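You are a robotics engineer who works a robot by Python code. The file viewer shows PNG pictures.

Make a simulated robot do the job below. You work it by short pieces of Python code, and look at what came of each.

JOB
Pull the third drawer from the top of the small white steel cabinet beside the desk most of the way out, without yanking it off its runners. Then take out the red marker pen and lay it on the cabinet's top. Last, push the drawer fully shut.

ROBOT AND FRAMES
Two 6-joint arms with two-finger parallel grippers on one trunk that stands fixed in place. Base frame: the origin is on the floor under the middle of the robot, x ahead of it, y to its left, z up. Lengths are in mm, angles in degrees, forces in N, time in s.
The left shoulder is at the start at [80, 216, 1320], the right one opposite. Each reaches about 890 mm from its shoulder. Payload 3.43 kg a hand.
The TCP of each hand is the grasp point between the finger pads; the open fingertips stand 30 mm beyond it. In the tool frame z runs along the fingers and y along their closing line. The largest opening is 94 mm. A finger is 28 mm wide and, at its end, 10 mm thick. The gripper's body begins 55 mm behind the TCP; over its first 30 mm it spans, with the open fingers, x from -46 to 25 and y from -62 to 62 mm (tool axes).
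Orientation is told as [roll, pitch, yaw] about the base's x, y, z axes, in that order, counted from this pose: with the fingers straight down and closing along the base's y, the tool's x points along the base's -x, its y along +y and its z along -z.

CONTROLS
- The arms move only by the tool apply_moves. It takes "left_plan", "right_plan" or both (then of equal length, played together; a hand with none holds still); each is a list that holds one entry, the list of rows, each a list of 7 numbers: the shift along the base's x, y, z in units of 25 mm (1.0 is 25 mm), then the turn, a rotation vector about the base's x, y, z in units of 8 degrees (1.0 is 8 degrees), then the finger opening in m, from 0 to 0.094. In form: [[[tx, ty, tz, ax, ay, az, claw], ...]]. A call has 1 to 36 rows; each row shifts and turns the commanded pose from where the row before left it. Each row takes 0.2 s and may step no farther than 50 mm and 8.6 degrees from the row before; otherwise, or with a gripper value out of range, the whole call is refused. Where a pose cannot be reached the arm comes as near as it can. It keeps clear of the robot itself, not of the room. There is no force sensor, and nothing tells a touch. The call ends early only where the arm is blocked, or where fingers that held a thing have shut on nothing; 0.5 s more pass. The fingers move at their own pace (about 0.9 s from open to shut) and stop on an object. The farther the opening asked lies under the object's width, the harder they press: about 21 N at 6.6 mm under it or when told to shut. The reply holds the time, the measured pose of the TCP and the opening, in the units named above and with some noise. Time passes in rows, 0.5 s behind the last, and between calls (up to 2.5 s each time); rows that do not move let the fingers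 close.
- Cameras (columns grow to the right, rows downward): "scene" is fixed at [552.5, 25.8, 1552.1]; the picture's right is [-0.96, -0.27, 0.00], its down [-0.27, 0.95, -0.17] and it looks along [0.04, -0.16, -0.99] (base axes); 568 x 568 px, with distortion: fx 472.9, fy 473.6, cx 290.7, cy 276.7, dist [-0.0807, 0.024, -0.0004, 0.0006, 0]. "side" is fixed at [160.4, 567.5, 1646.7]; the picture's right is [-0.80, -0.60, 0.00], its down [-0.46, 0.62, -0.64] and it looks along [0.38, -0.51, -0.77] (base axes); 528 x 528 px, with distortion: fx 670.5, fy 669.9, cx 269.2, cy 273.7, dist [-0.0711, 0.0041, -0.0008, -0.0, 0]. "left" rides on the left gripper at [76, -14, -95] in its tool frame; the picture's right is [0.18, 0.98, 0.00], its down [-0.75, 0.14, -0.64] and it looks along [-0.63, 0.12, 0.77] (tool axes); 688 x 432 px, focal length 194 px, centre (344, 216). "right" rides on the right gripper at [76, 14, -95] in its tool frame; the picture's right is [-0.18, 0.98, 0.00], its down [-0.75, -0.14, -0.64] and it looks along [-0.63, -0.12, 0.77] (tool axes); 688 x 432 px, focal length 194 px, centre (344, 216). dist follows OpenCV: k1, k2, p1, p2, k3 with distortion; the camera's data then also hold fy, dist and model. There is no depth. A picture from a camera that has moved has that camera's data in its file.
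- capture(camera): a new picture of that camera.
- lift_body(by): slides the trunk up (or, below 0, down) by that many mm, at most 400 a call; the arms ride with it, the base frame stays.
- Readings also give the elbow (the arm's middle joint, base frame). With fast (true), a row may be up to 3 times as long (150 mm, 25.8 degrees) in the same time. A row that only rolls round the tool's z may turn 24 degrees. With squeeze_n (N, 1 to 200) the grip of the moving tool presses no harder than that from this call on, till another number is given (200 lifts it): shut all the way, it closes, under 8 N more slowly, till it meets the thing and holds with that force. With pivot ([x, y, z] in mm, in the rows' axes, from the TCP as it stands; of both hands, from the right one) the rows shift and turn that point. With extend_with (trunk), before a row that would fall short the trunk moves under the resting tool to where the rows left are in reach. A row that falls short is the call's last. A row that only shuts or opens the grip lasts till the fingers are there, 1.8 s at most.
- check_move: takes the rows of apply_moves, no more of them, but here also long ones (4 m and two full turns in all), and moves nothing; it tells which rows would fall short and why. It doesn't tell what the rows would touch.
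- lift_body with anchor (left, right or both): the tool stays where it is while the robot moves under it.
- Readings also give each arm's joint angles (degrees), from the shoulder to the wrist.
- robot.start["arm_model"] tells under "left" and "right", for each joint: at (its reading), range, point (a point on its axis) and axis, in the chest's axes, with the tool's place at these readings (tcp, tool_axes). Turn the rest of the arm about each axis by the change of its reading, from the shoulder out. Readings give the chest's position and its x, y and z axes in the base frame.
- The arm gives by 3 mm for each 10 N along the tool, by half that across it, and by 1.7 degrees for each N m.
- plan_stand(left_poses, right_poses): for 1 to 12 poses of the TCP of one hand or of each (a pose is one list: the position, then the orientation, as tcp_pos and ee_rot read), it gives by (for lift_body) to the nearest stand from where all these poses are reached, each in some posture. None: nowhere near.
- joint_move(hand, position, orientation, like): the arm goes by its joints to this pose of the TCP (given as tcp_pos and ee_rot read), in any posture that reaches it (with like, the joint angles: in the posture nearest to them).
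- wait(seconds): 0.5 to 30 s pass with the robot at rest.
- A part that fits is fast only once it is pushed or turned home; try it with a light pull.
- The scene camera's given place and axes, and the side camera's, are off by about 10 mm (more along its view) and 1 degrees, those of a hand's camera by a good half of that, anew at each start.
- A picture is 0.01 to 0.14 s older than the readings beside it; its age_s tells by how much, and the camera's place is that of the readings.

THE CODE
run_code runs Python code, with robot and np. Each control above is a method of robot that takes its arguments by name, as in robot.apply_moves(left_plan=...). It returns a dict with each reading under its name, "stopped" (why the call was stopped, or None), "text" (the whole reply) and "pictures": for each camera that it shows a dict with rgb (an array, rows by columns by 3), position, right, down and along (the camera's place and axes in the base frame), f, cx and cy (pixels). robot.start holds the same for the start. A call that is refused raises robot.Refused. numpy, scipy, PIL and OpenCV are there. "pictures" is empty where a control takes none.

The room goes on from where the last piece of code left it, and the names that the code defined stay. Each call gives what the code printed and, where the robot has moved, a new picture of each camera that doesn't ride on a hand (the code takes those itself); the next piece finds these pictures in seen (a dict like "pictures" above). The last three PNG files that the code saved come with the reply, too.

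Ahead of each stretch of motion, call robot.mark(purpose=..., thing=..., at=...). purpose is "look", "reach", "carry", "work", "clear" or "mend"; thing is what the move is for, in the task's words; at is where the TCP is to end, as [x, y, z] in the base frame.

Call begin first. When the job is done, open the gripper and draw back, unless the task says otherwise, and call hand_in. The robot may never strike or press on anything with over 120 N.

Request:
begin()

```text
The code runs in /workdir/runs/start0.
t: 0.0
left_tcp_pos: [488.4, 104.4, 866.8]
left_ee_rot: [0.0, 0.0, -0.1]
left_finger_gap: 94.0
left_joint angles: [-15.1, 13.1, 0.0, 101.0, 0.0, -114.1, 15.1]
left_elbow: [193.8, 184.9, 973.6]
right_tcp_pos: [508.1, -254.6, 846.9]
right_ee_rot: [0.1, 0.0, 0.0]
right_finger_gap: 94.6
right_joint angles: [5.1, 13.3, 0.0, 97.2, 0.0, -110.5, -5.1]
right_elbow: [197.8, -226.0, 976.2]
trunk travel left (down, up): [-652.0, 188.0]
chest position: [-0.2, -1.1, 1319.9]
chest axes: [[1.0, -0.0002, -0.0002], [0.0002, 1.0, 0.0], [0.0002, 0.0, 1.0]]
at 0 s; pictures: scene, side
```

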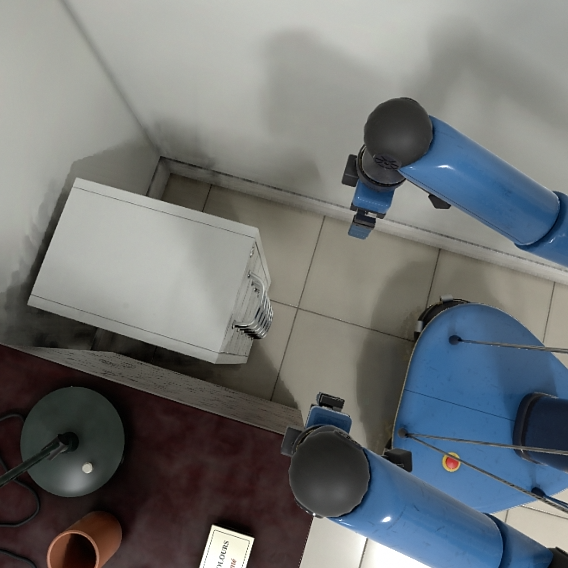

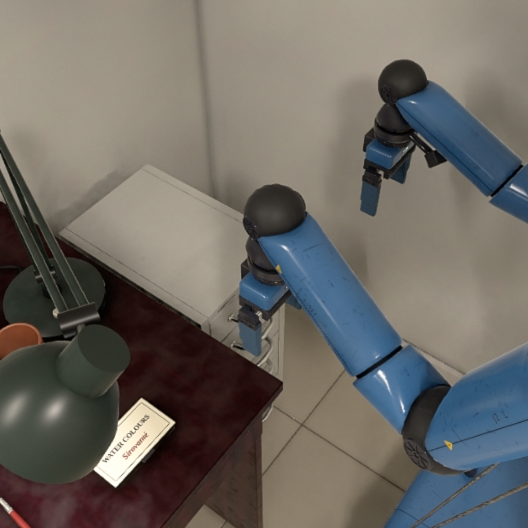

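```python
from PIL import Image
import cv2, json
print(robot.start.keys())
print(robot.start['arm_model'])
P={}
for c in ['scene','side','left','right']:
    r=robot.capture(camera=c)
    P[c]=r['pictures'][c]
    print(c,{k:v for k,v in P[c].items() if k!='rgb'})
def save(p,name,box=None,s=2):
    im=Image.fromarray(p['rgb'].astype(np.uint8))
    if box: im=im.crop(box)
    im=im.resize((int(im.width*s),int(im.height*s)),Image.BICUBIC); im.save(name)
save(P['left'],'l.png'); save(P['right'],'r.png'); save(P['scene'],'s.png',(0,130,320,450),4)
```

```text
dict_keys(['stopped', 'text', 't', 'left_tcp_pos', 'left_ee_rot', 'left_finger_gap', 'left_joint angles', 'left_elbow', 'right_tcp_pos', 'right_ee_rot', 'right_finger_gap', 'right_joint angles', 'right_elbow', 'trunk travel left (down, up)', 'chest position', 'chest axes', 'pictures', 'arm_model'])
{'left': {'at': [-15.06, 13.13, 0.0, 101.02, 0.0, -114.14, 15.05], 'range': [[-107.0, 107.0], [-66.0, 124.0], [0.0, 0.0], [2.0, 147.0], [-164.0, 164.0], [-115.0, 115.0], [-172.0, 172.0]], 'point': [[79.7, 215.7, 102.1], [79.7, 215.7, 0.2], [103.6, 209.3, -105.7], [194.1, 184.9, -344.3], [298.2, 156.9, -336.5], [488.5, 105.7, -248.1], [488.5, 105.7, -318.1]], 'axis': [[-0.0002, 0.0, 1.0], [-0.2598, -0.9656, 0.0], [0.0, 0.0, 0.0], [-0.2598, -0.9656, 0.0], [-0.8811, 0.2371, -0.4093], [-0.2598, -0.9657, -0.0001], [-0.0003, 0.0, 1.0]], 'slides': [False, False, False, False, False, False, False], 'tcp': [488.5, 105.7, -453.1], 'tool_axes': [[-1.0, 0.0001, -0.0003], [0.0001, 1.0, 0.0], [0.0003, 0.0, -1.0]]}, 'right': {'at': [5.13, 13.34, 0.0, 97.2, 0.0, -110.54, -5.11], 'range': [[-107.0, 107.0], [-66.0, 124.0], [0.0, 0.0], [2.0, 147.0], [-164.0, 164.0], [-115.0, 115.0], [-172.0, 172.0]], 'point': [[79.7, -215.6, 102.1], [79.7, -215.6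, 0.2], [104.7, -217.8, -105.6], [198.9, -226.3, -343.9], [306.6, -236.0, -342.8], [508.0, -254.1, -267.0], [508.0, -254.1, -337.0]], 'axis': [[0.0002, 0.0, -1.0], [-0.0895, -0.996, 0.0], [0.0, 0.0, 0.0], [-0.0895, -0.996, 0.0], [0.9326, -0.0838, 0.3511], [-0.0895, -0.996, 0.0001], [0.0002, -0.0001, -1.0]], 'slides': [False, False, False, False, False, False, False], 'tcp': [508.0, -254.1, -472.0], 'tool_axes': [[-1.0, 0.0004, -0.0002], [0.0004, 1.0, -0.0001], [0.0002, -0.0001, -1.0]]}}
scene {'position': array([ 552.5,   25.8, 1552.1]), 'right': array([-0.9628, -0.2703,  0.    ]), 'down': array([-0.2665,  0.9495, -0.1657]), 'along': array([ 0.0448, -0.1595, -0.9862]), 'f': 472.9, 'cx': 290.7, 'cy': 276.7, 'fy': 473.6, 'dist': array([-0.0807,  0.024 , -0.0004,  0.0006,  0.    ]), 'model': 'radial', 'age_s': 0.118}
side {'position': array([ 160.4,  567.5, 1646.7]), 'right': array([-0.8031, -0.5958,  0.    ]), 'down': array([-0.4583,  0.6178, -0.639 ]), 'along': array([ 0.3807, -0.5132, -0.7692]), 'f': 670.5, 'cx': 269.2, 'cy': 273.7, 'fy': 669.9, 'dist': array([-0.0711,  0.0041, -0.0008, -0.    ,  0.    ]), 'model': 'radial', 'age_s': 0.072}
left {'position': array([413.1,  92.4, 962.4]), 'right': array([-1.830e-01,  9.832e-01,  2.000e-04]), 'down': array([0.754 , 0.1401, 0.6418]), 'along': array([ 0.6309,  0.1175, -0.7669]), 'f': 193.8, 'cx': 344.0, 'cy': 216.0, 'age_s': 0.022}
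right {'position': array([ 432.7, -239.1,  943. ]), 'right': array([1.838e-01, 9.830e-01, 3.000e-04]), 'down': array([ 0.7536, -0.1411,  0.6421]), 'along': array([ 0.6311, -0.1177, -0.7667]), 'f': 193.8, 'cx': 344.0, 'cy': 216.0, 'age_s': 0.021}
at 0 s; pictures: l.png, r.png, s.png
```

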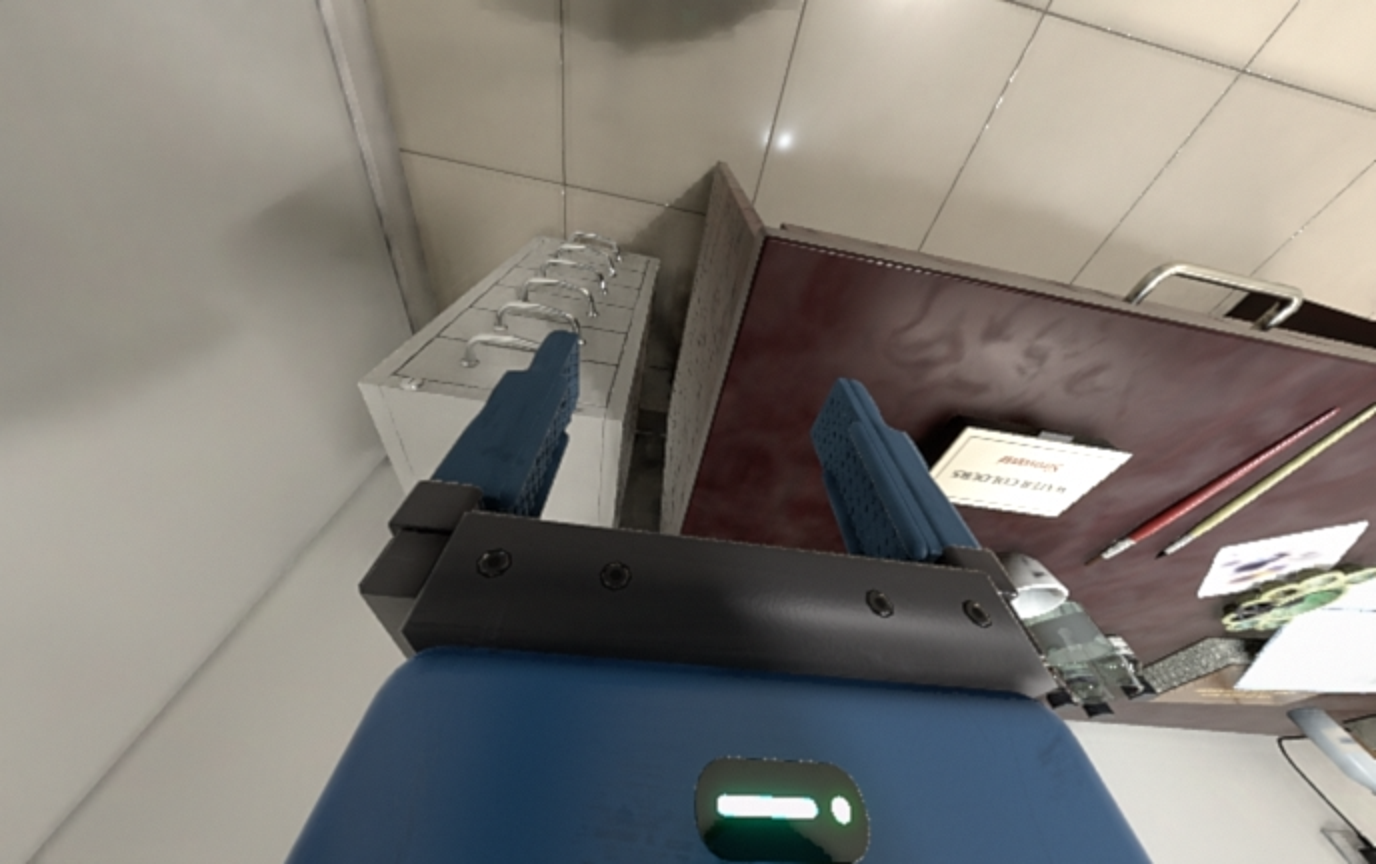

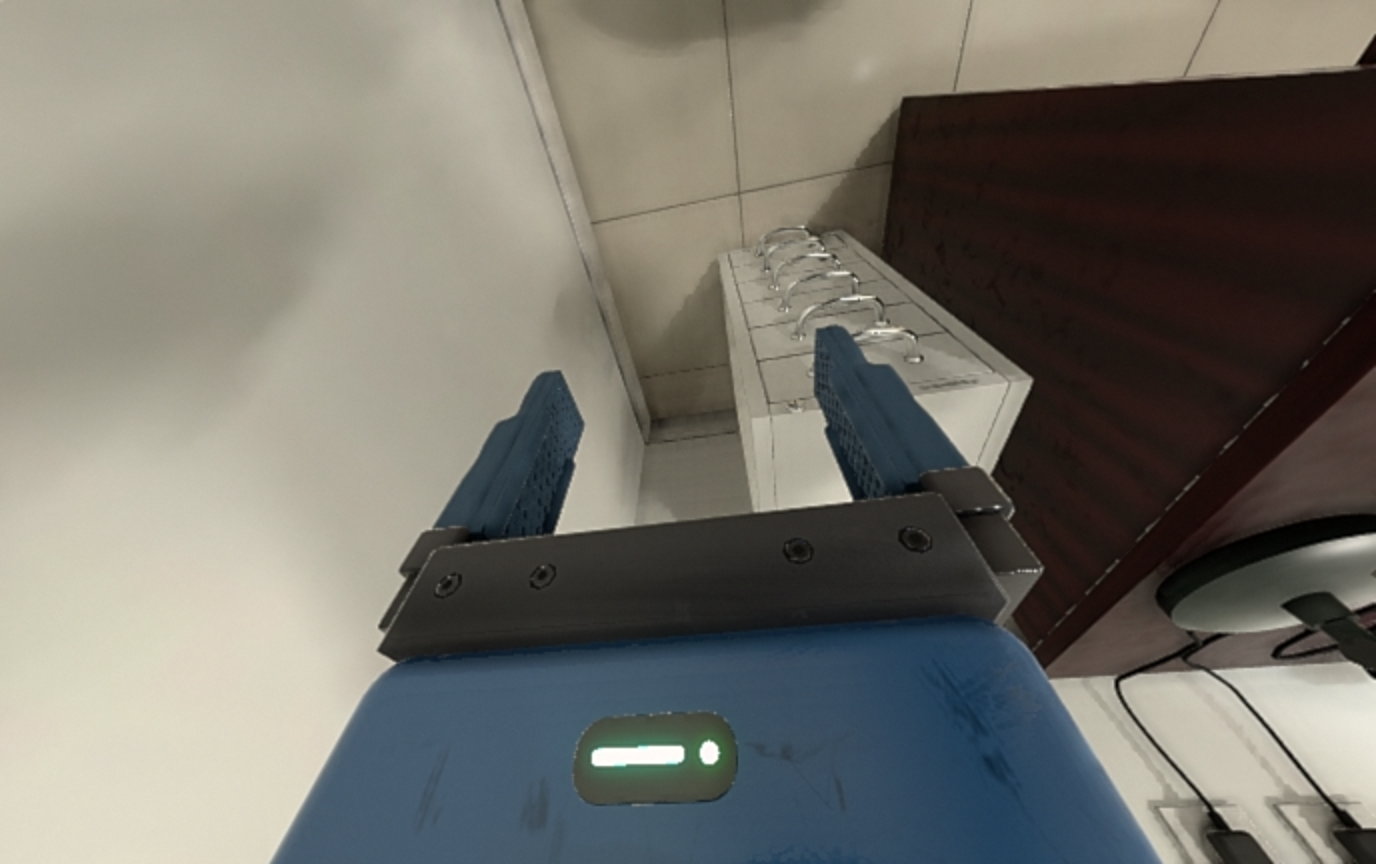

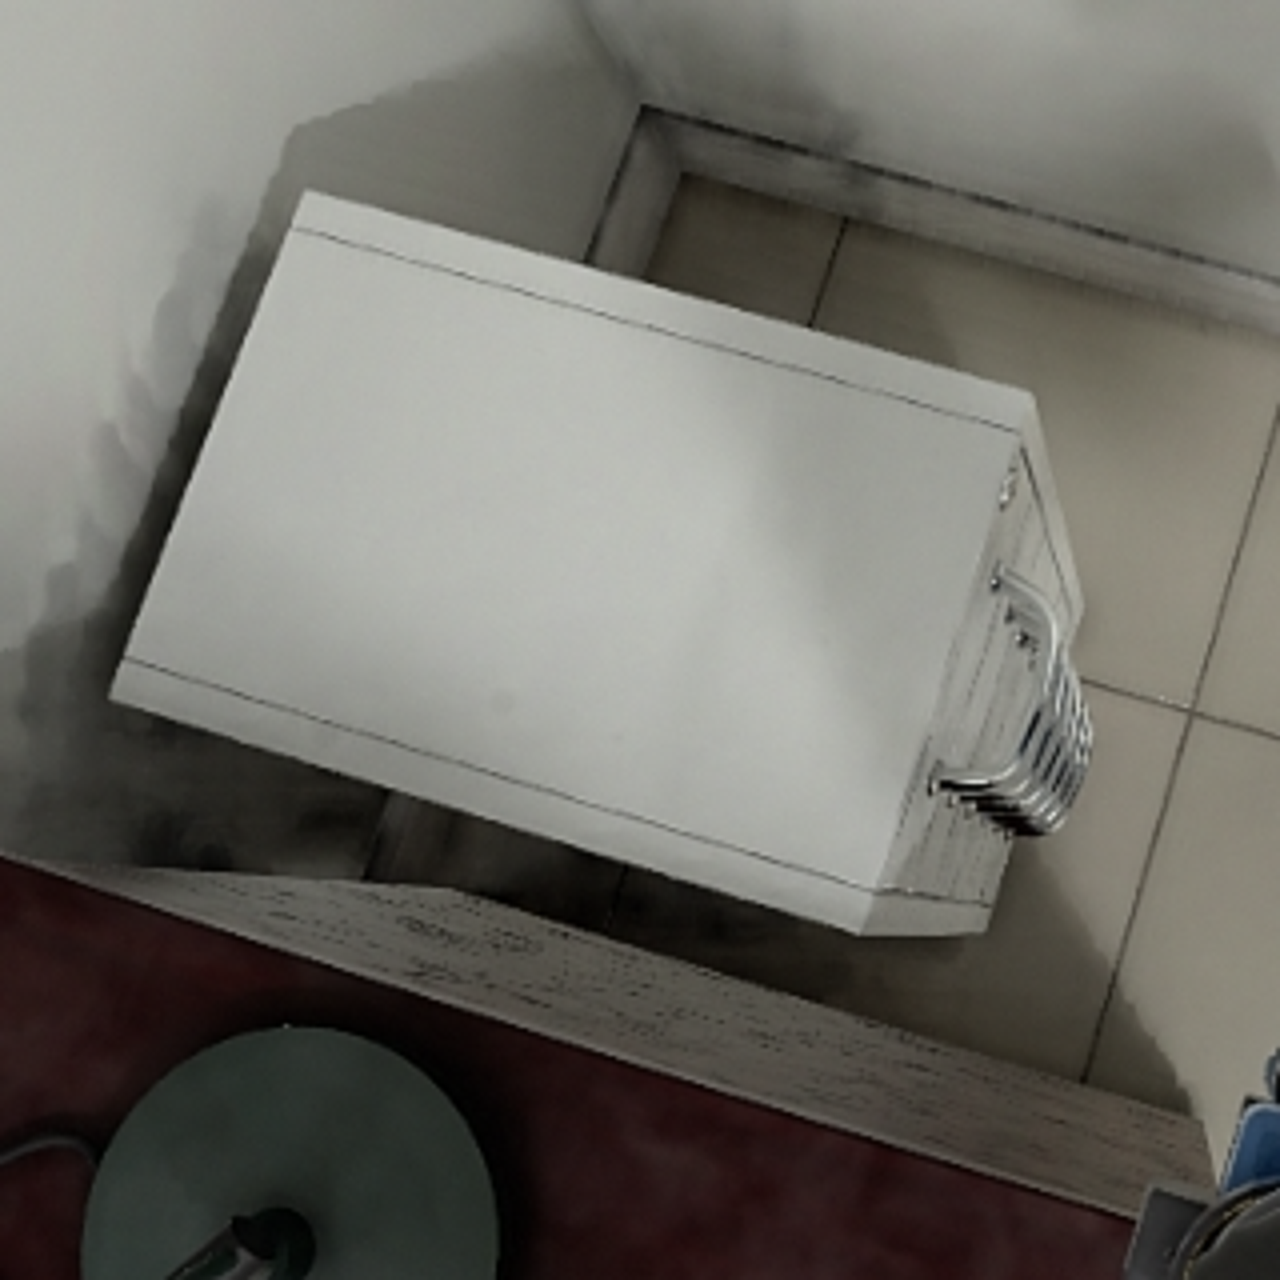

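```python
save(P['left'],'l.png',(160,100,350,230),7); save(P['right'],'r.png',(345,100,535,230),7); save(P['side'],'s.png',(40,140,340,440),4)
```

```text
at 0 s; pictures: l.png, r.png, s.png
```

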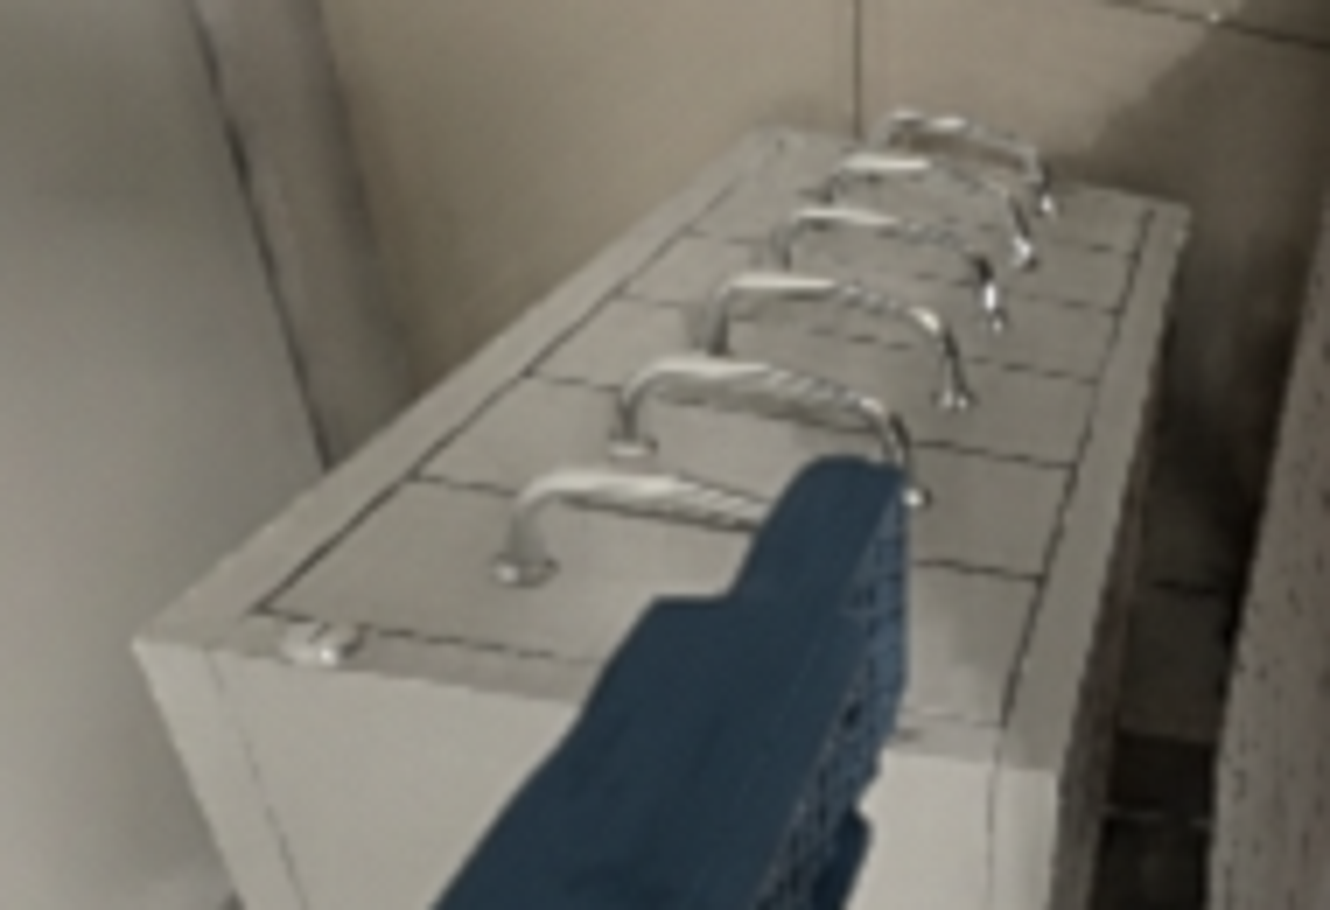

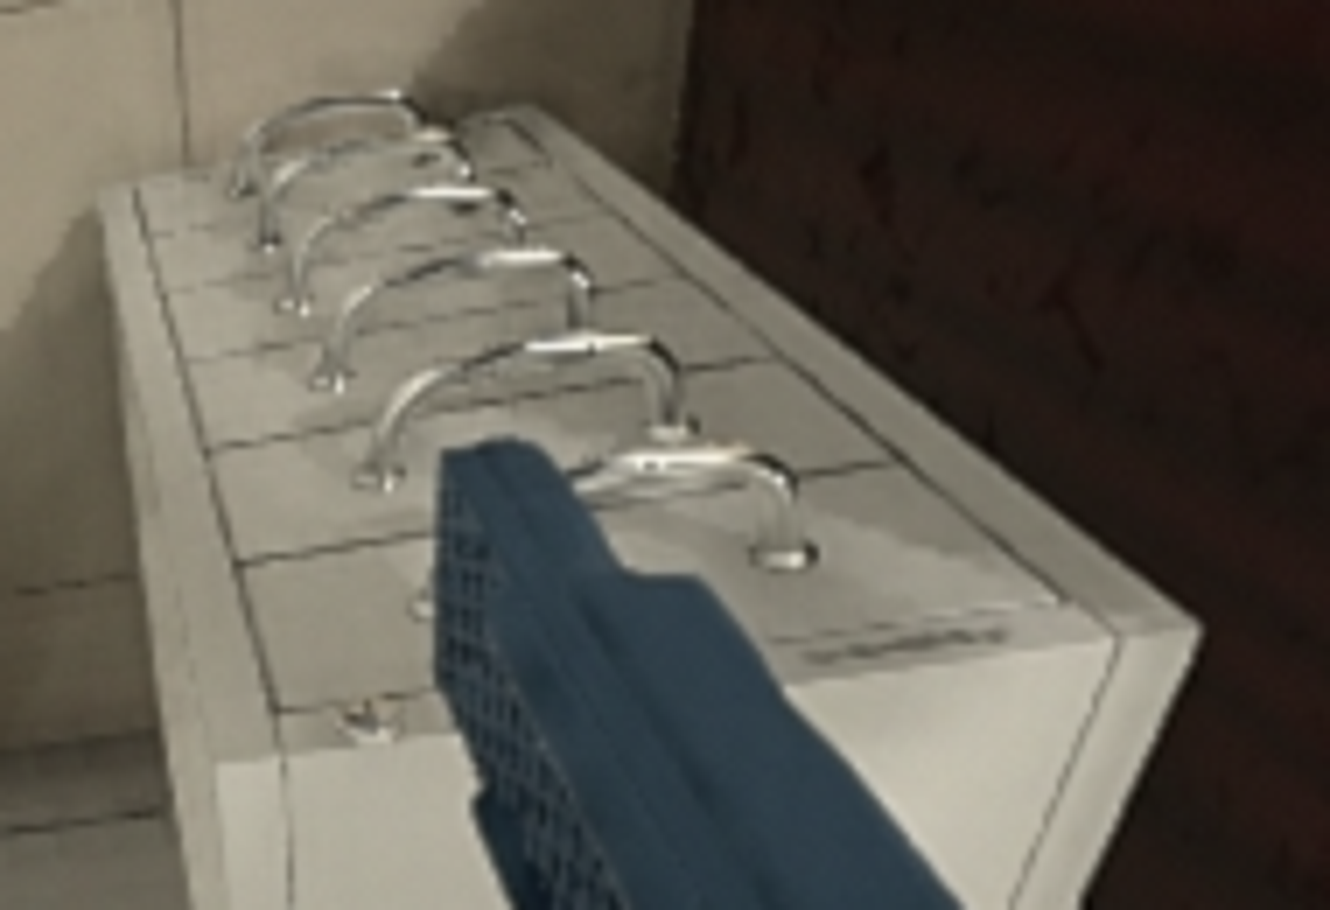

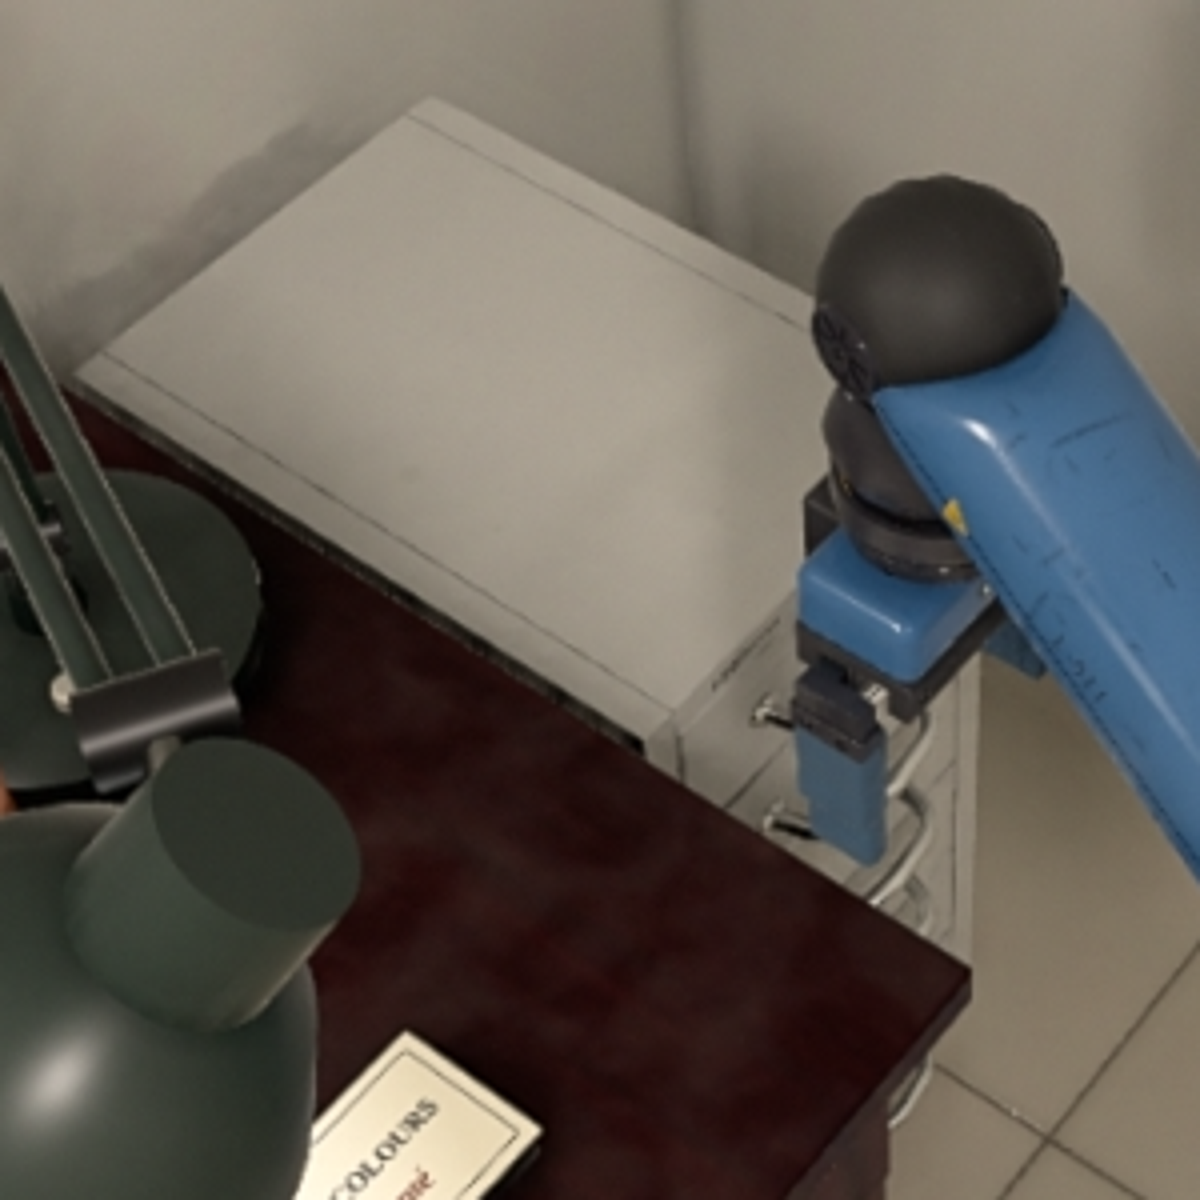

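```python
def ray(p,uv):
    u,v=uv
    fx=p['f']; fy=p.get('fy',fx)
    if 'dist' in p:
        K=np.array([[fx,0,p['cx']],[0,fy,p['cy']],[0,0,1.]])
        x,y=cv2.undistortPoints(np.array([[[u,v]]],float),K,np.array(p['dist'],float))[0,0]
    else: x,y=(u-p['cx'])/fx,(v-p['cy'])/fy
    d=np.array(p['along'])+x*np.array(p['right'])+y*np.array(p['down'])
    return np.array(p['position'],float),d/np.linalg.norm(d)
def proj(p,X):
    X=np.array(X,float)-p['position']
    z=X@p['along']; x=X@p['right']/z; y=X@p['down']/z
    if 'dist' in p:
        k1,k2,p1,p2,k3=p['dist']; r2=x*x+y*y; s=1+k1*r2+k2*r2*r2+k3*r2**3
        x,y=x*s+2*p1*x*y+p2*(r2+2*x*x), y*s+p1*(r2+2*y*y)+2*p2*x*y
    return np.array([p['cx']+p['f']*x,p['cy']+p.get('fy',p['f'])*y])
def tri(obs):
    A=np.zeros((3,3));b=np.zeros(3)
    for p,uv in obs:
        o,d=ray(p,uv); M=np.eye(3)-np.outer(d,d); A+=M;b+=M@o
    X=np.linalg.solve(A,b)
    return X.round(1),[ (proj(p,X)-uv).round(1).tolist() for p,uv in obs]
def onplane(p,uv,ax,val):
    o,d=ray(p,uv); return (o+d*(val-o[ax])/d[ax]).round(1)
def cv(box,s): return lambda u,v: np.array([box[0]+u/s-0.5,box[1]+v/s-0.5])
L=cv((160,100),7);R=cv((345,100),7);S=cv((0,130),4);D=cv((40,140),4)
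pts={
'top front right':[(P['left'],L(134,642)),(P['right'],R(217,765)),(P['scene'],S(1031,393))],
'top front left':[(P['left'],L(1059,770)),(P['right'],R(1202,625)),(P['scene'],S(861,935)),(P['side'],D(644,739))],
'top back right':[(P['scene'],S(306,189)),(P['side'],D(431,97))],
'top back left':[(P['scene'],S(109,697)),(P['side'],D(73,376))],
'bot front left':[(P['left'],L(1190,205)),(P['right'],R(527,102)),(P['scene'],S(987,932))],
'bot front right':[(P['left'],L(757,127)),(P['right'],R(98,190)),(P['scene'],S(1084,606))],
'h1 right':[(P['left'],L(522,569)),(P['scene'],S(996,577))],
'h1 left':[(P['right'],R(783,555)),(P['scene'],S(935,782)),(P['side'],D(765,712))],
'h2 right':[(P['left'],L(630,446)),(P['right'],R(377,477))],
'h2 left':[(P['left'],L(910,496)),(P['right'],R(672,427)),(P['side'],D(775,821))],
'h3 right':[(P['left'],L(714,352)),(P['right'],R(329,380))],
'h3 left':[(P['left'],L(955,400)),(P['right'],R(578,335))],
'h4 right':[(P['left'],L(779,275)),(P['right'],R(293,304))],
'd1 top right':[(P['left'],L(257,608)),(P['right'],R(277,714))],
'd1 top left':[(P['left'],L(1006,724)),(P['right'],R(1062,601))],
'd12 right':[(P['left'],L(411,477)),(P['right'],R(239,567))],
'd12 left':[(P['left'],L(1043,578)),(P['right'],R(893,462))],
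'd23 right':[(P['left'],L(527,373)),(P['right'],R(210,451))],
'd23 left':[(P['left'],L(1076,467)),(P['right'],R(773,358))],
'd34 right':[(P['left'],L(617,294)),(P['right'],R(185,362))],
'd34 left':[(P['left'],L(1099,381)),(P['right'],R(686,278))],
'desk corner':[(P['left'],(766/2-.5,236/2-.5)),(P['side'],D(970,968))],
'desk foot':[(P['left'],(720/2-.5,162/2-.5)),(P['right'],(903/2-.5,97/2-.5))],
'tile':[(P['left'],(564/2-.5,184/2-.5)),(P['right'],(739/2-.5,193/2-.5)),(P['scene'],S(1192,712))],
}
for k,o in pts.items(): print(k,*tri(o))
print('wall',onplane(P['scene'],S(683,172),2,0),onplane(P['scene'],S(1279,340),2,0),onplane(P['scene'],(440,250),2,0))
```

```text
top front right [ 693.7 -212.   613.3] [[-0.8, -1.4], [3.3, -1.6], [-1.4, -3.6]]
top front left [695.3  66.7 616.5] [[-0.7, 0.9], [5.6, -0.8], [0.2, -7.0], [-1.4, 4.8]]
top back right [1082.  -205.3  632.8] [[0.4, -0.0], [-0.3, -0.1]]
top back left [1080.    70.5  639.6] [[2.3, -0.3], [-1.9, -0.8]]
bot front left [701.3  76.1 -49.5] [[0.5, -0.9], [2.1, -2.1], [-2.4, -4.0]]
bot front right [ 693.2 -208.2   -6.8] [[0.3, -0.9], [2.5, -1.8], [-1.4, -4.7]]
h1 right [ 684.8 -117.4  562. ] [[0.6, 0.4], [0.5, -0.4]]
h1 left [692.4 -17.7 551.2] [[4.9, -1.3], [-0.5, -7.1], [-0.7, 3.3]]
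h2 right [ 703.8 -132.8  432.7] [[-0.0, 0.4], [-0.0, -0.4]]
h2 left [696.8 -22.1 448. ] [[-2.4, -0.1], [0.9, -0.1], [-1.3, 2.0]]
h3 right [ 705.7 -132.6  327.1] [[-0.0, 0.6], [-0.1, -0.6]]
h3 left [707.6 -19.5 325.6] [[-0.0, 0.1], [0.0, -0.1]]
h4 right [ 705.7 -132.   222.7] [[-0.1, 0.9], [-0.1, -1.0]]
d1 top right [ 703.6 -196.5  580.8] [[-0.1, 0.5], [-0.1, -0.6]]
d1 top left [708.   45.4 577.6] [[-0.1, 0.3], [-0.0, -0.4]]
d12 right [ 705.1 -195.5  482.5] [[-0.0, 0.5], [-0.1, -0.5]]
d12 left [708.7  44.2 477. ] [[-0.1, 0.5], [-0.0, -0.6]]
d23 right [ 704.5 -194.4  382.2] [[-0.0, 0.4], [-0.0, -0.4]]
d23 left [709.4  45.3 374.6] [[-0.1, 0.6], [-0.0, -0.7]]
d34 right [ 705.5 -194.4  278.9] [[-0.0, 0.3], [-0.0, -0.3]]
d34 left [707.5  45.4 278.7] [[-0.1, 0.6], [-0.0, -0.7]]
desk corner [453.6 136.9 763.2] [[-0.2, 2.3], [1.2, 0.6]]
desk foot [490.3 175.  -58.3] [[-0.1, 0.7], [0.1, -0.8]]
tile [ 583.5 -148.5  -31.4] [[0.7, -0.6], [2.1, -2.3], [-1.7, -4.4]]
wall [1127.2 -465.9    0. ] [ 587.3 -458.2    0. ] [ 161.1 -449.9    0. ]
at 0 s; pictures: none, as the robot has not moved
```

```python
from scipy.optimize import least_squares
from scipy.spatial.transform import Rotation as Ro
for c in P: P[c]['name']=c
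CN=['scene','side','left','right']
def corr(p,d):
    # d: 6 corrections in the camera's own axes (mm, deg)
    B=np.array([p['right'],p['down'],p['along']]).T
    B2=B@Ro.from_rotvec(np.radians(d[3:])).as_matrix()
    q=dict(p); q['position']=p['position']+B@d[:3]; q['right'],q['down'],q['along']=B2.T
    return q
names=['x0','yc','yaw','W','H','Dp','zt','pitch','dw','hw','hz','zb']
m0=dict(x0=700,yc=-73,yaw=0,W=279,H=620,Dp=385,zt=600,pitch=98,dw=238,hw=112,hz=50,zb=0)
def model(m,k):
    s=1 if 'left' in k else -1
    if k.startswith('top front'): l=(0,s*m['W']/2,m['H'])
    elif k.startswith('top back'): l=(m['Dp'],s*m['W']/2,m['H'])
    elif k.startswith('bot front'): l=(0,s*m['W']/2,m['zb'])
    elif k[0]=='h': l=(-2,s*m['hw']/2,m['zt']-(int(k[1])-1)*m['pitch']-m['hz'])
    elif k.startswith('d1 top'): l=(0,s*m['dw']/2,m['zt'])
    elif k[0]=='d' and k[1].isdigit(): l=(0,s*m['dw']/2,m['zt']-int(k[1])*m['pitch'])
    else: return None
    return Ro.from_euler('z',m['yaw'],degrees=True).apply(l)+[m['x0'],m['yc'],0]
def BA(pts,floor=('tile','desk foot'),verbose=True):
    free=[k for k in pts if model(m0,k) is None]
    x0=np.r_[np.zeros(24),[m0[n] for n in names],np.concatenate([tri(pts[k])[0] for k in free])]
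    def un(x):
        return {c:x[6*i:6*i+6] for i,c in enumerate(CN)},dict(zip(names,x[24:24+len(names)])),dict(zip(free,x[24+len(names):].reshape(-1,3)))
    def f(x,show=False):
        C,m,F=un(x); r=[]
        for k,o in pts.items():
            X=F[k] if k in F else model(m,k)
            e=[proj(corr(p,C[p['name']]),X)-uv for p,uv in o]
            if show: print(k,X.round(1),np.round(e,1).tolist())
            r+=list(np.concatenate(e)/0.5)
            if k in floor: r.append(X[2]/1)
        r.append(m['zb']/4)
        for c in CN:
            s=np.array([7,7,12,.7,.7,.7]) if c in('scene','side') else np.array([4,4,6,.4,.4,.4])
            r+=list(C[c]/s)
        return np.array(r)
    s=least_squares(f,x0,loss='soft_l1',f_scale=2)
    if verbose: f(s.x,True)
    cov=np.linalg.inv(s.jac.T@s.jac); sd=np.sqrt(np.diag(cov))
    C,m,F=un(s.x)
    print({k:v.round(2).tolist() for k,v in C.items()}); print({k:(round(v,1),round(sd[24+i],1)) for i,(k,v) in enumerate(m.items())})
    return C,m,F
C,m,F=BA(pts)
save(P['scene'],'s.png',(270,80,568,568),2.5)
```

```text
top front right [ 692.8 -214.4  620.7] [[-0.1, -0.3], [0.0, 0.5], [0.1, 0.3]]
top front left [693.7  62.6 620.7] [[0.3, 0.8], [-0.7, 0.5], [-0.0, -0.2], [0.1, 0.5]]
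top back right [1089.4 -215.8  620.7] [[-0.1, 0.2], [0.2, -0.2]]
top back left [1090.4   61.2  620.7] [[-0.0, 0.2], [-0.1, 0.1]]
bot front left [ 6.937e+02  6.260e+01 -2.000e-01] [[-0.6, 0.1], [0.3, 0.5], [-0.6, 0.1]]
bot front right [ 6.928e+02 -2.144e+02 -2.000e-01] [[1.0, -0.6], [-0.2, -0.2], [0.1, -0.3]]
h1 right [ 691.1 -131.   553.2] [[0.2, -0.3], [0.3, 0.2]]
h1 left [691.4 -20.8 553.2] [[-0.0, -0.3], [-0.2, -0.8], [0.1, 0.1]]
h2 right [ 691.1 -131.   456.7] [[-0.0, -0.1], [-0.0, -0.1]]
h2 left [691.4 -20.8 456.7] [[0.1, -0.5], [-0.3, 0.2], [-0.3, -0.4]]
h3 right [ 691.1 -131.   360.1] [[-0.5, 0.2], [0.1, -0.1]]
h3 left [691.4 -20.8 360.1] [[0.3, -0.4], [1.0, 0.1]]
h4 right [ 691.1 -131.   263.6] [[-0.7, 0.9], [-0.0, -0.1]]
d1 top right [ 692.9 -191.5  598.6] [[0.2, 0.7], [0.5, 0.2]]
d1 top left [693.6  39.7 598.6] [[-0.7, 0.1], [0.2, 0.0]]
d12 right [ 692.9 -191.5  502.1] [[0.3, -0.3], [-0.1, -0.5]]
d12 left [693.6  39.7 502.1] [[0.1, -0.1], [0.6, -0.5]]
d23 right [ 692.9 -191.5  405.6] [[0.1, -0.0], [-0.5, -0.0]]
d23 left [693.6  39.7 405.6] [[-0.1, 0.0], [0.3, -0.5]]
d34 right [ 692.9 -191.5  309.1] [[-0.1, -0.0], [-0.4, 0.2]]
d34 left [693.6  39.7 309.1] [[0.1, -0.0], [-0.5, -0.4]]
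desk corner [456.  135.  749.2] [[-0.0, -0.0], [-0.0, -0.0]]
desk foot [484.7 160.8  -0. ] [[-0.1, -0.1], [0.1, 0.1]]
tile [ 582.2 -154.1   -0. ] [[0.0, 0.2], [-0.0, 0.2], [0.4, 0.1]]
{'scene': [0.04, -3.18, 20.22, 0.7, -0.15, -0.51], 'side': [0.62, 7.51, -4.94, 0.15, 0.05, 0.3], 'left': [-3.69, 1.59, -0.93, 0.08, -0.38, -0.02], 'right': [2.91, 0.85, -6.72, 0.12, 0.2, 0.0]}
{'x0': (np.float64(693.3), np.float64(3.7)), 'yc': (np.float64(-75.9), np.float64(3.2)), 'yaw': (np.float64(-0.2), np.float64(0.3)), 'W': (np.float64(277.0), np.float64(1.7)), 'H': (np.float64(620.7), np.float64(3.1)), 'Dp': (np.float64(396.6), np.float64(2.8)), 'zt': (np.float64(598.6), np.float64(3.1)), 'pitch': (np.float64(96.5), np.float64(0.7)), 'dw': (np.float64(231.2), np.float64(1.5)), 'hw': (np.float64(110.2), np.float64(1.0)), 'hz': (np.float64(45.5), np.float64(1.0)), 'zb': (np.float64(-0.2), np.float64(3.5))}
at 0 s; pictures: s.png
```

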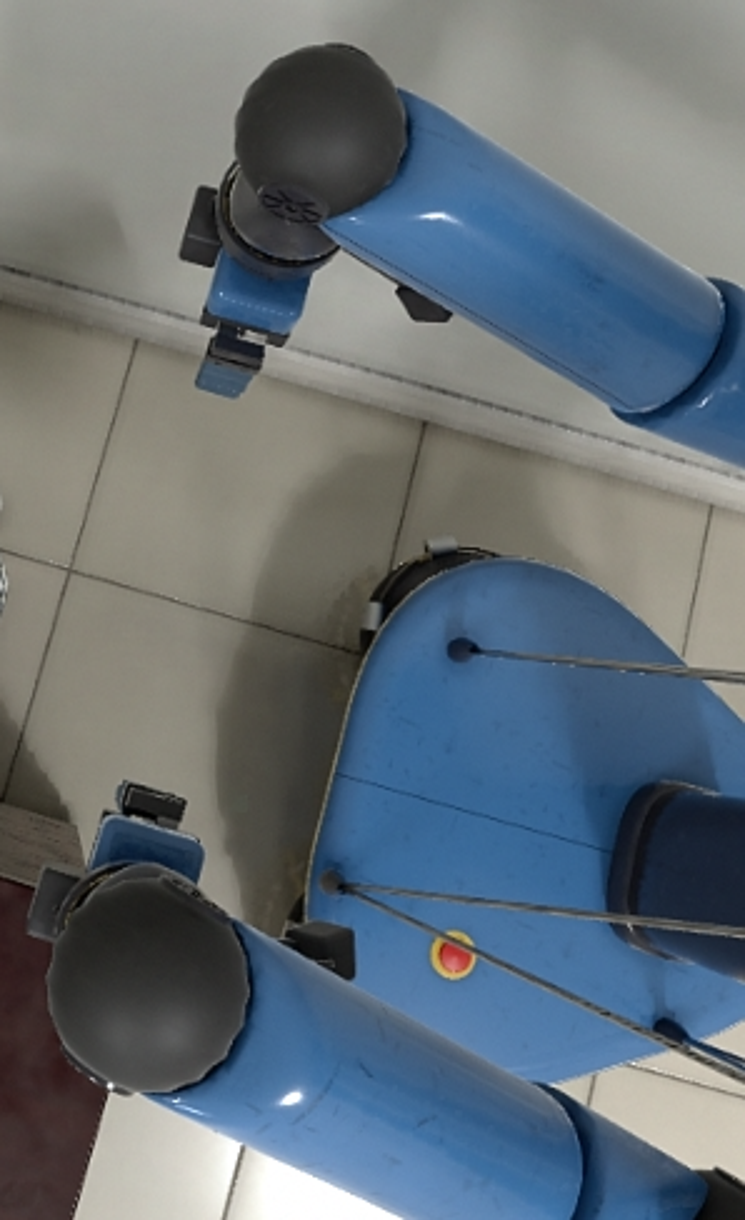

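```python
Q={c:corr(P[c],C[c]) for c in CN}
# handle bow points on their planes
for k,z,uvs in [(3,360.1,[(345,305),(400,275),(450,263),(520,258),(570,262),(583,290)]),(2,456.7,[(400,400),(440,372),(500,352),(560,345),(640,343),(668,375)])]:
    print(k,[onplane(Q['right'],R(*uv),2,z)[:2].tolist() for uv in uvs])
print([onplane(Q['left'],L(*uv),2,360.1)[:2].tolist() for uv in [(722,305),(745,286),(800,288),(850,294),(925,320),(950,355)]])
print([onplane(Q['scene'],S(*uv),2,553.2)[:2].tolist() for uv in [(1040,598),(1057,635),(1047,690),(1022,750),(990,778)]])
for z in (200,270,330):
    print(z,[onplane(Q['scene'],uv,2,z)[:2].tolist() for uv in [(404,389),(454,339),(403,433),(513,420),(451,461),(537,492)]])
AM=robot.start['arm_model']
def fk(h,q,cz):
    a=AM[h]; Rm=np.eye(3); t=np.zeros(3); pts_=[]
    for i in range(7):
        p=np.array(a['point'][i]); ax=np.array(a['axis'][i])
        pts_.append(Rm@p+t)
        Ri=Ro.from_rotvec(ax*np.radians(q[i]-a['at'][i])).as_matrix()
        t=Rm@(p-Ri@p)+t; Rm=Rm@Ri
    o=np.array([0,-1,cz])
    return Rm@np.array(a['tcp'])+t+o, Rm@np.array(a['tool_axes']).T, np.array(pts_)+o
def ik(h,pos,Rt,cz,q0):
    idx=[0,1,3,4,5,6]; rg=np.array(AM[h]['range'])[idx]
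    def f(x):
        q=np.zeros(7);q[idx]=x; p,Rm,_=fk(h,q,cz)
        return np.r_[p-pos,200*Ro.from_matrix(Rm@Rt.T).as_rotvec()]
    s=least_squares(f,np.clip(np.array(q0,float)[idx],rg[:,0]+1e-3,rg[:,1]-1e-3),bounds=(rg[:,0],rg[:,1]))
    q=np.zeros(7);q[idx]=s.x
    return q,np.linalg.norm(s.fun)
R0=np.diag([-1.,1,-1])
def rpy2R(r): return Ro.from_euler('xyz',r,degrees=True).as_matrix()@R0
def R2rpy(Rm): return Ro.from_matrix(Rm@R0.T).as_euler('xyz',degrees=True)
def Rhandle(dip,side=1):
    z=np.array([np.cos(np.radians(dip)),0,-np.sin(np.radians(dip))]); x=np.array([0,side,0.]); return np.array([x,np.cross(z,x),z]).T
np.set_printoptions(suppress=True,precision=1,linewidth=160)
for cz in (940,880):
  for side in (1,-1):
    for dip in (30,45):
        q=robot.start['left_joint angles']
        for x in (640,500,360):
            q,e=ik('left',np.array([x,-76,366]),Rhandle(dip,side),cz,q)
            pp=fk('left',q,cz)[2]
            print(cz,side,dip,x,q,round(e,1),pp[3],pp[5])
```

```text
3 [[658.9, -123.6], [650.4, -100.3], [649.2, -79.6], [652.5, -50.6], [658.1, -29.8], [671.1, -23.3]]
2 [[661.0, -122.3], [652.7, -107.7], [649.1, -86.2], [650.4, -64.6], [655.0, -35.8], [669.4, -24.2]]
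[[667.7, -124.2], [657.4, -113.6], [653.9, -89.8], [652.6, -68.3], [658.2, -35.7], [672.2, -24.4]]
[[666.3, -126.9], [652.0, -110.6], [648.7, -81.3], [652.1, -47.7], [663.8, -29.2]]
200 [[233.6, 4.5], [130.0, -168.1], [206.9, 120.0], [-82.2, 4.7], [60.9, 156.9], [-189.9, 174.9]]
270 [[250.4, 5.3], [152.3, -158.2], [225.1, 114.7], [-48.8, 5.5], [86.8, 149.7], [-150.8, 166.7]]
330 [[264.8, 6.0], [171.4, -149.8], [240.7, 110.2], [-20.1, 6.1], [109.0, 143.5], [-117.3, 159.7]]
940 1 30 640 [-37.2  30.3   0.   32.6 -75.9 -32.7   4.2] 0.0 [250.7  84.8 645.9] [462.5 -76.1 468.5]
940 1 30 500 [-50.1   7.    0.   68.2 -62.7 -48.4  -6.9] 0.0 [131.7 152.5 585. ] [322.5 -76.1 468.5]
940 1 30 360 [-70.5  -4.7   0.   81.7 -62.6 -66.8   2. ] 0.0 [ 82.2 207.8 576. ] [182.5 -76.1 468.5]
940 1 45 640 [-35.   31.    0.   40.1 -40.1 -39.  -30.5] 0.0 [258.7  89.4 648.7] [495.1 -76.1 511. ]
940 1 45 500 [-46.6   8.5   0.   74.4 -38.7 -55.2 -28.7] 0.0 [141.6 149.4 587.2] [355.1 -76.1 511. ]
940 1 45 360 [-65.   -4.6   0.   89.5 -43.4 -68.9 -14.6] 0.0 [ 83.  207.7 576. ] [215.1 -76.1 511. ]
940 -1 30 640 [-36.6  27.3   0.   40.1 -65.4 -32.8 172. ] 10.0 [239.9  95.9 635.3] [464.1 -70.4 479.5]
940 -1 30 500 [-50.    6.9   0.   68.8 -61.9 -48.4 172. ] 1.7 [131.3 153.3 584.8] [323.2 -75.3 470.3]
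940 -1 30 360 [-68.2  -5.7   0.   86.4 -56.8 -66.  172. ] 20.7 [ 80.1 213.8 575.9] [194.5 -71.5 488. ]
940 -1 45 640 [-35.   31.    0.   40.1 -40.1 -39.  149.5] 0.0 [258.7  89.4 648.7] [495.1 -76.  511. ]
940 -1 45 500 [-46.6   8.4   0.   74.4 -38.7 -55.2 151.3] 0.0 [141.5 149.4 587.2] [355.1 -76.  511. ]
940 -1 45 360 [-65.   -4.6   0.   89.5 -43.4 -68.9 165.4] 0.0 [ 83.  207.8 576. ] [215.1 -76.  511. ]
880 1 30 640 [-37.2  22.8   0.   57.2 -54.6 -40.  -22. ] 0.0 [218.6 109.2 560.4] [462.5 -76.1 468.5]
880 1 30 500 [-50.1   4.2   0.   82.9 -54.7 -54.6 -19.8] 0.0 [120.4 166.  521.5] [322.5 -76.1 468.5]
880 1 30 360 [-70.5  -7.1   0.   95.2 -59.  -72.3  -8.3] 0.0 [ 77.2 222.  516. ] [182.5 -76.1 468.5]
880 1 45 640 [-35.   26.2   0.   59.6 -31.5 -51.  -42.6] 0.0 [237.9 104.  571.3] [495.1 -76.1 511. ]
880 1 45 500 [-46.6   7.    0.   87.1 -34.7 -64.3 -36.5] 0.0 [135.5 155.8 525. ] [355.1 -76.1 511. ]
880 1 45 360 [-65.   -5.7   0.  101.4 -41.1 -76.9 -22.2] 0.0 [ 80.2 213.7 515.9] [215.1 -76.1 511. ]
880 -1 30 640 [-37.2  22.8   0.   57.2 -54.6 -40.  158. ] 0.0 [218.6 109.2 560.4] [462.5 -76.  468.5]
880 -1 30 500 [-50.1   4.2   0.   82.9 -54.6 -54.6 160.2] 0.0 [120.4 166.  521.5] [322.5 -76.  468.5]
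880 -1 30 360 [-70.5  -7.1   0.   95.2 -59.  -72.2 171.7] 0.0 [ 77.1 222.1 516. ] [182.5 -76.  468.5]
880 -1 45 640 [-35.   26.1   0.   59.6 -31.5 -51.  137.4] 0.0 [237.8 104.  571.2] [495.1 -76.  511. ]
880 -1 45 500 [-46.6   7.    0.   87.1 -34.7 -64.3 143.5] 0.0 [135.4 155.9 525. ] [355.1 -76.  511. ]
880 -1 45 360 [-65.   -5.7   0.  101.4 -41.1 -76.9 157.8] 0.0 [ 80.2 213.8 515.9] [215.1 -76.  511. ]
at 0 s; pictures: none, as the robot has not moved
```

```python
save(P['side'],'d.png',(340,320,528,528),5)
save(P['scene'],'s.png',(380,280,568,568),4)
```

```text
at 0 s; pictures: d.png, s.png
```

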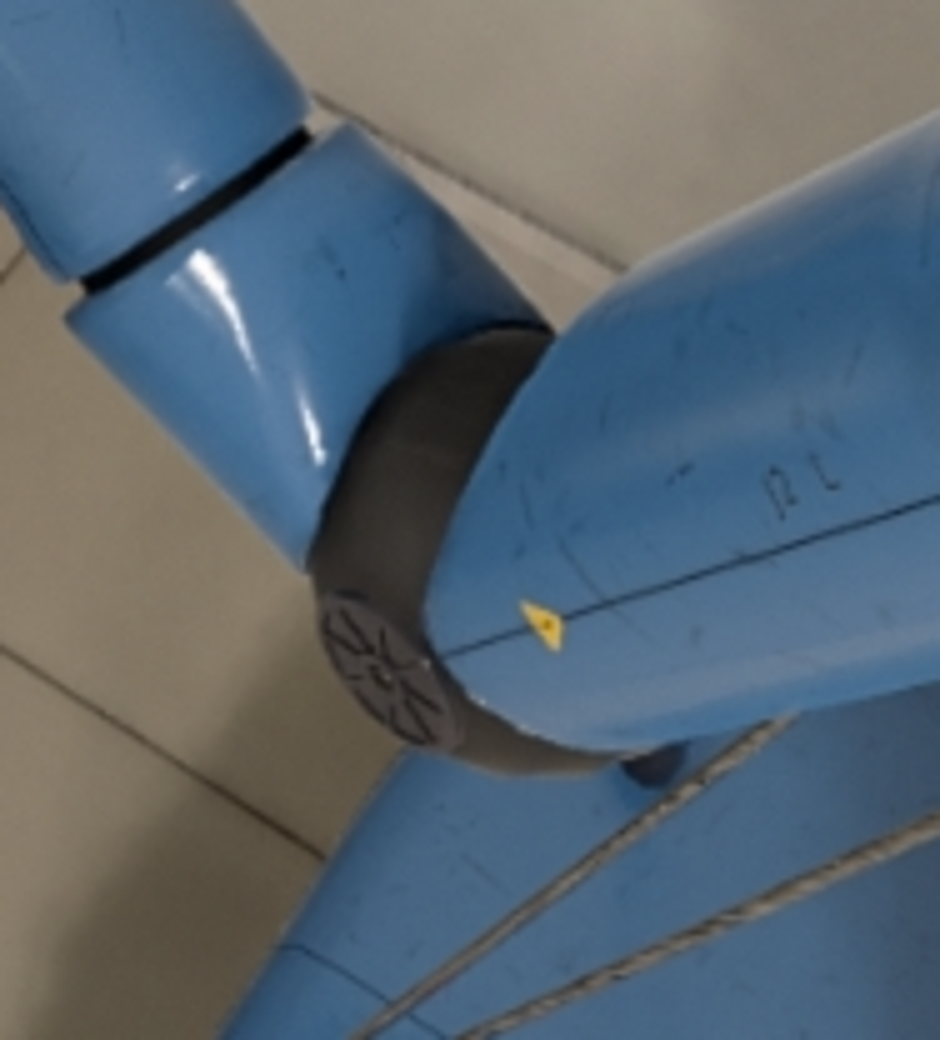

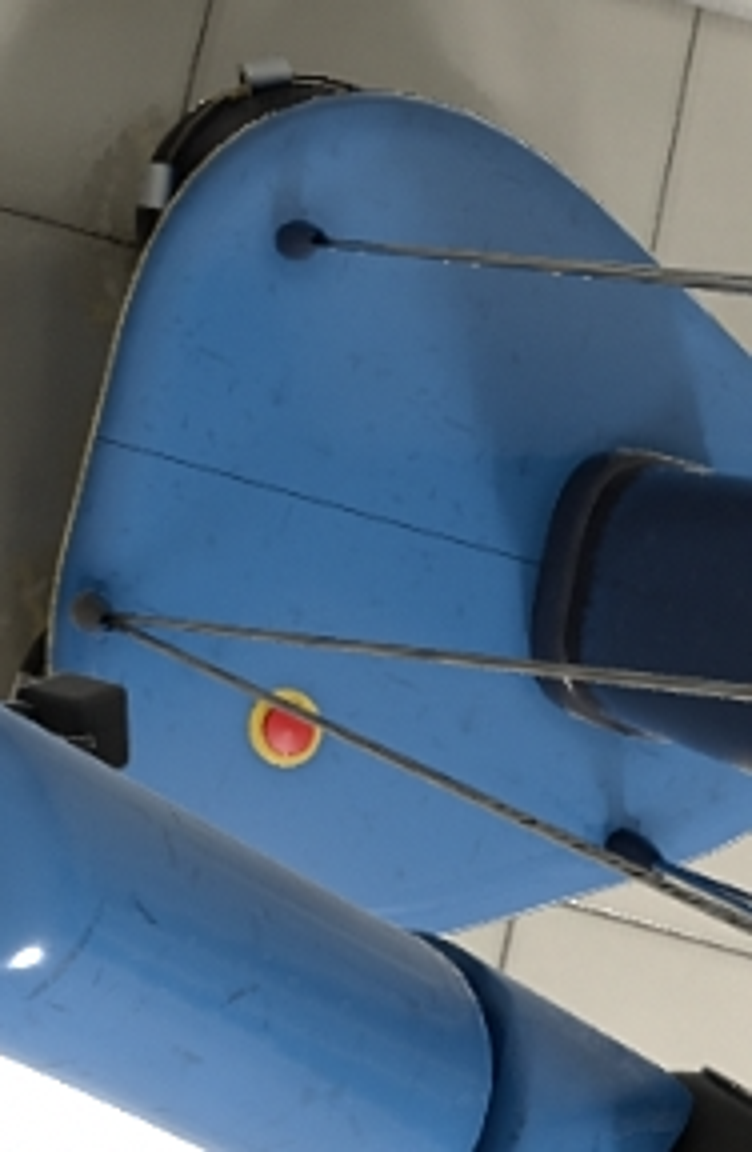

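```python
S2=cv((380,280),4);D2=cv((340,320),5)
def plane(p,a,b):
    o,d1=ray(p,a);_,d2=ray(p,b); n=np.cross(d1,d2); n/=np.linalg.norm(n); return n,n@o
for (a,b),(c,d) in [(((110,620),(750,689)),((360,1038),(785,720))),(((110,622),(750,921)),((465,1038),(938,822)))]:
    n1,e1=plane(Q['scene'],S2(*a),S2(*b)); n2,e2=plane(Q['side'],D2(*c),D2(*d))
    print([np.linalg.solve(np.array([n1,n2,[0,0,1]]),[e1,e2,z]).round().tolist() for z in (200,300,400,500,600,800,1000,1200)])
print(tri([(Q['scene'],S2(298,240)),(Q['side'],D2(657,760))]))
n1,e1=plane(Q['scene'],S2(325,243),S2(750,282)); print(n1*100,e1)
for dip in (35,45):
    rp=R2rpy(Rhandle(dip)).tolist(); print(rp)
    print(robot.plan_stand(left_poses=[[x,-76,366]+rp for x in (640,500,360)],right_poses=[[560,-76,320,0,0,0],[760,-100,645,0,-30,0]])['text'])
```

```text
[[251.0, 130.0, 200.0], [228.0, 114.0, 300.0], [204.0, 98.0, 400.0], [180.0, 83.0, 500.0], [157.0, 67.0, 600.0], [110.0, 35.0, 800.0], [63.0, 4.0, 1000.0], [16.0, -28.0, 1200.0]]
[[253.0, 113.0, 200.0], [227.0, 114.0, 300.0], [201.0, 115.0, 400.0], [175.0, 115.0, 500.0], [150.0, 116.0, 600.0], [98.0, 118.0, 800.0], [47.0, 119.0, 1000.0], [-5.0, 121.0, 1200.0]]
(array([ 153.8, -155.9,  273.3]), [[-0.3, 0.1], [0.4, -0.1]])
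[-18.3  98.   -7.9] -202.47558124868274
[54.999999999999986, 0.0, -90.0]
by: None
[45.0, 0.0, -90.0]
by: None
at 0 s; pictures: scene, side
```

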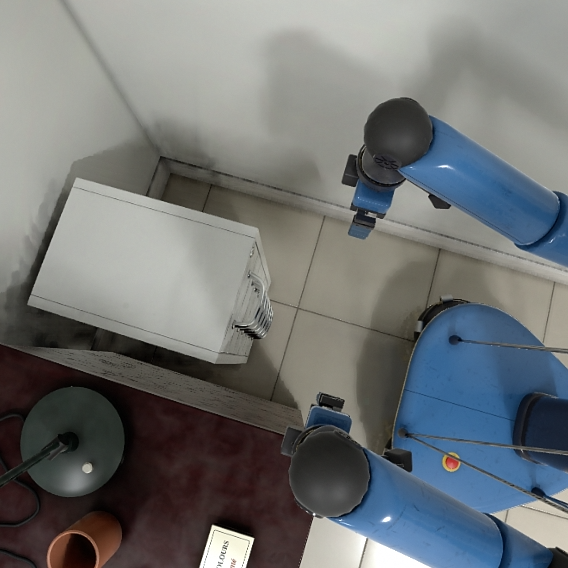

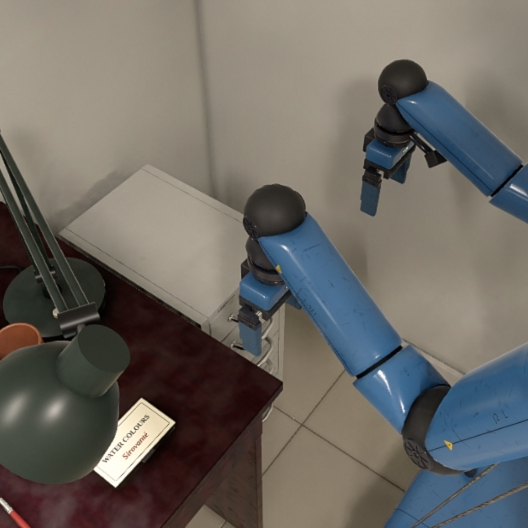

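```python
for dip in (30,45,60):
    for x in (640,560,480,420,380,340):
        out=[]
        for h,side in (('left',1),('right',-1),('right',1)):
            rp=R2rpy(Rhandle(dip,side)).tolist()
            out.append(robot.plan_stand(**{h+'_poses':[[x,-76,366]+rp]}).get('by'))
        print(dip,x,out)
for p in ([560,-76,320,0,0,0],[480,-76,320,0,0,0],[760,-100,645,0,-30,0],[760,-100,645,0,-45,0],[740,-150,645,0,-15,0]):
    print(p,robot.plan_stand(right_poses=[p])['text'])
```

```text
30 640 [-600.0, -500.0, -500.0]
30 560 [-500.0, -500.0, -500.0]
30 480 [-500.0, -400.0, -400.0]
30 420 [None, -400.0, -400.0]
30 380 [None, -400.0, -400.0]
30 340 [None, -400.0, -400.0]
45 640 [-600.0, -500.0, -500.0]
45 560 [-500.0, -400.0, -400.0]
45 480 [-500.0, -400.0, -400.0]
45 420 [-400.0, -400.0, -400.0]
45 380 [None, -300.0, -300.0]
45 340 [None, -300.0, -300.0]
60 640 [-600.0, -500.0, -500.0]
60 560 [-500.0, -400.0, -400.0]
60 480 [-500.0, -400.0, -400.0]
60 420 [-400.0, -300.0, -300.0]
60 380 [-400.0, -300.0, -300.0]
60 340 [None, -300.0, -300.0]
[560, -76, 320, 0, 0, 0] by: -500.0
[480, -76, 320, 0, 0, 0] by: -500.0
[760, -100, 645, 0, -30, 0] by: -500.0
[760, -100, 645, 0, -45, 0] by: -500.0
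[740, -150, 645, 0, -15, 0] by: -400.0
at 0 s; pictures: scene, side
```

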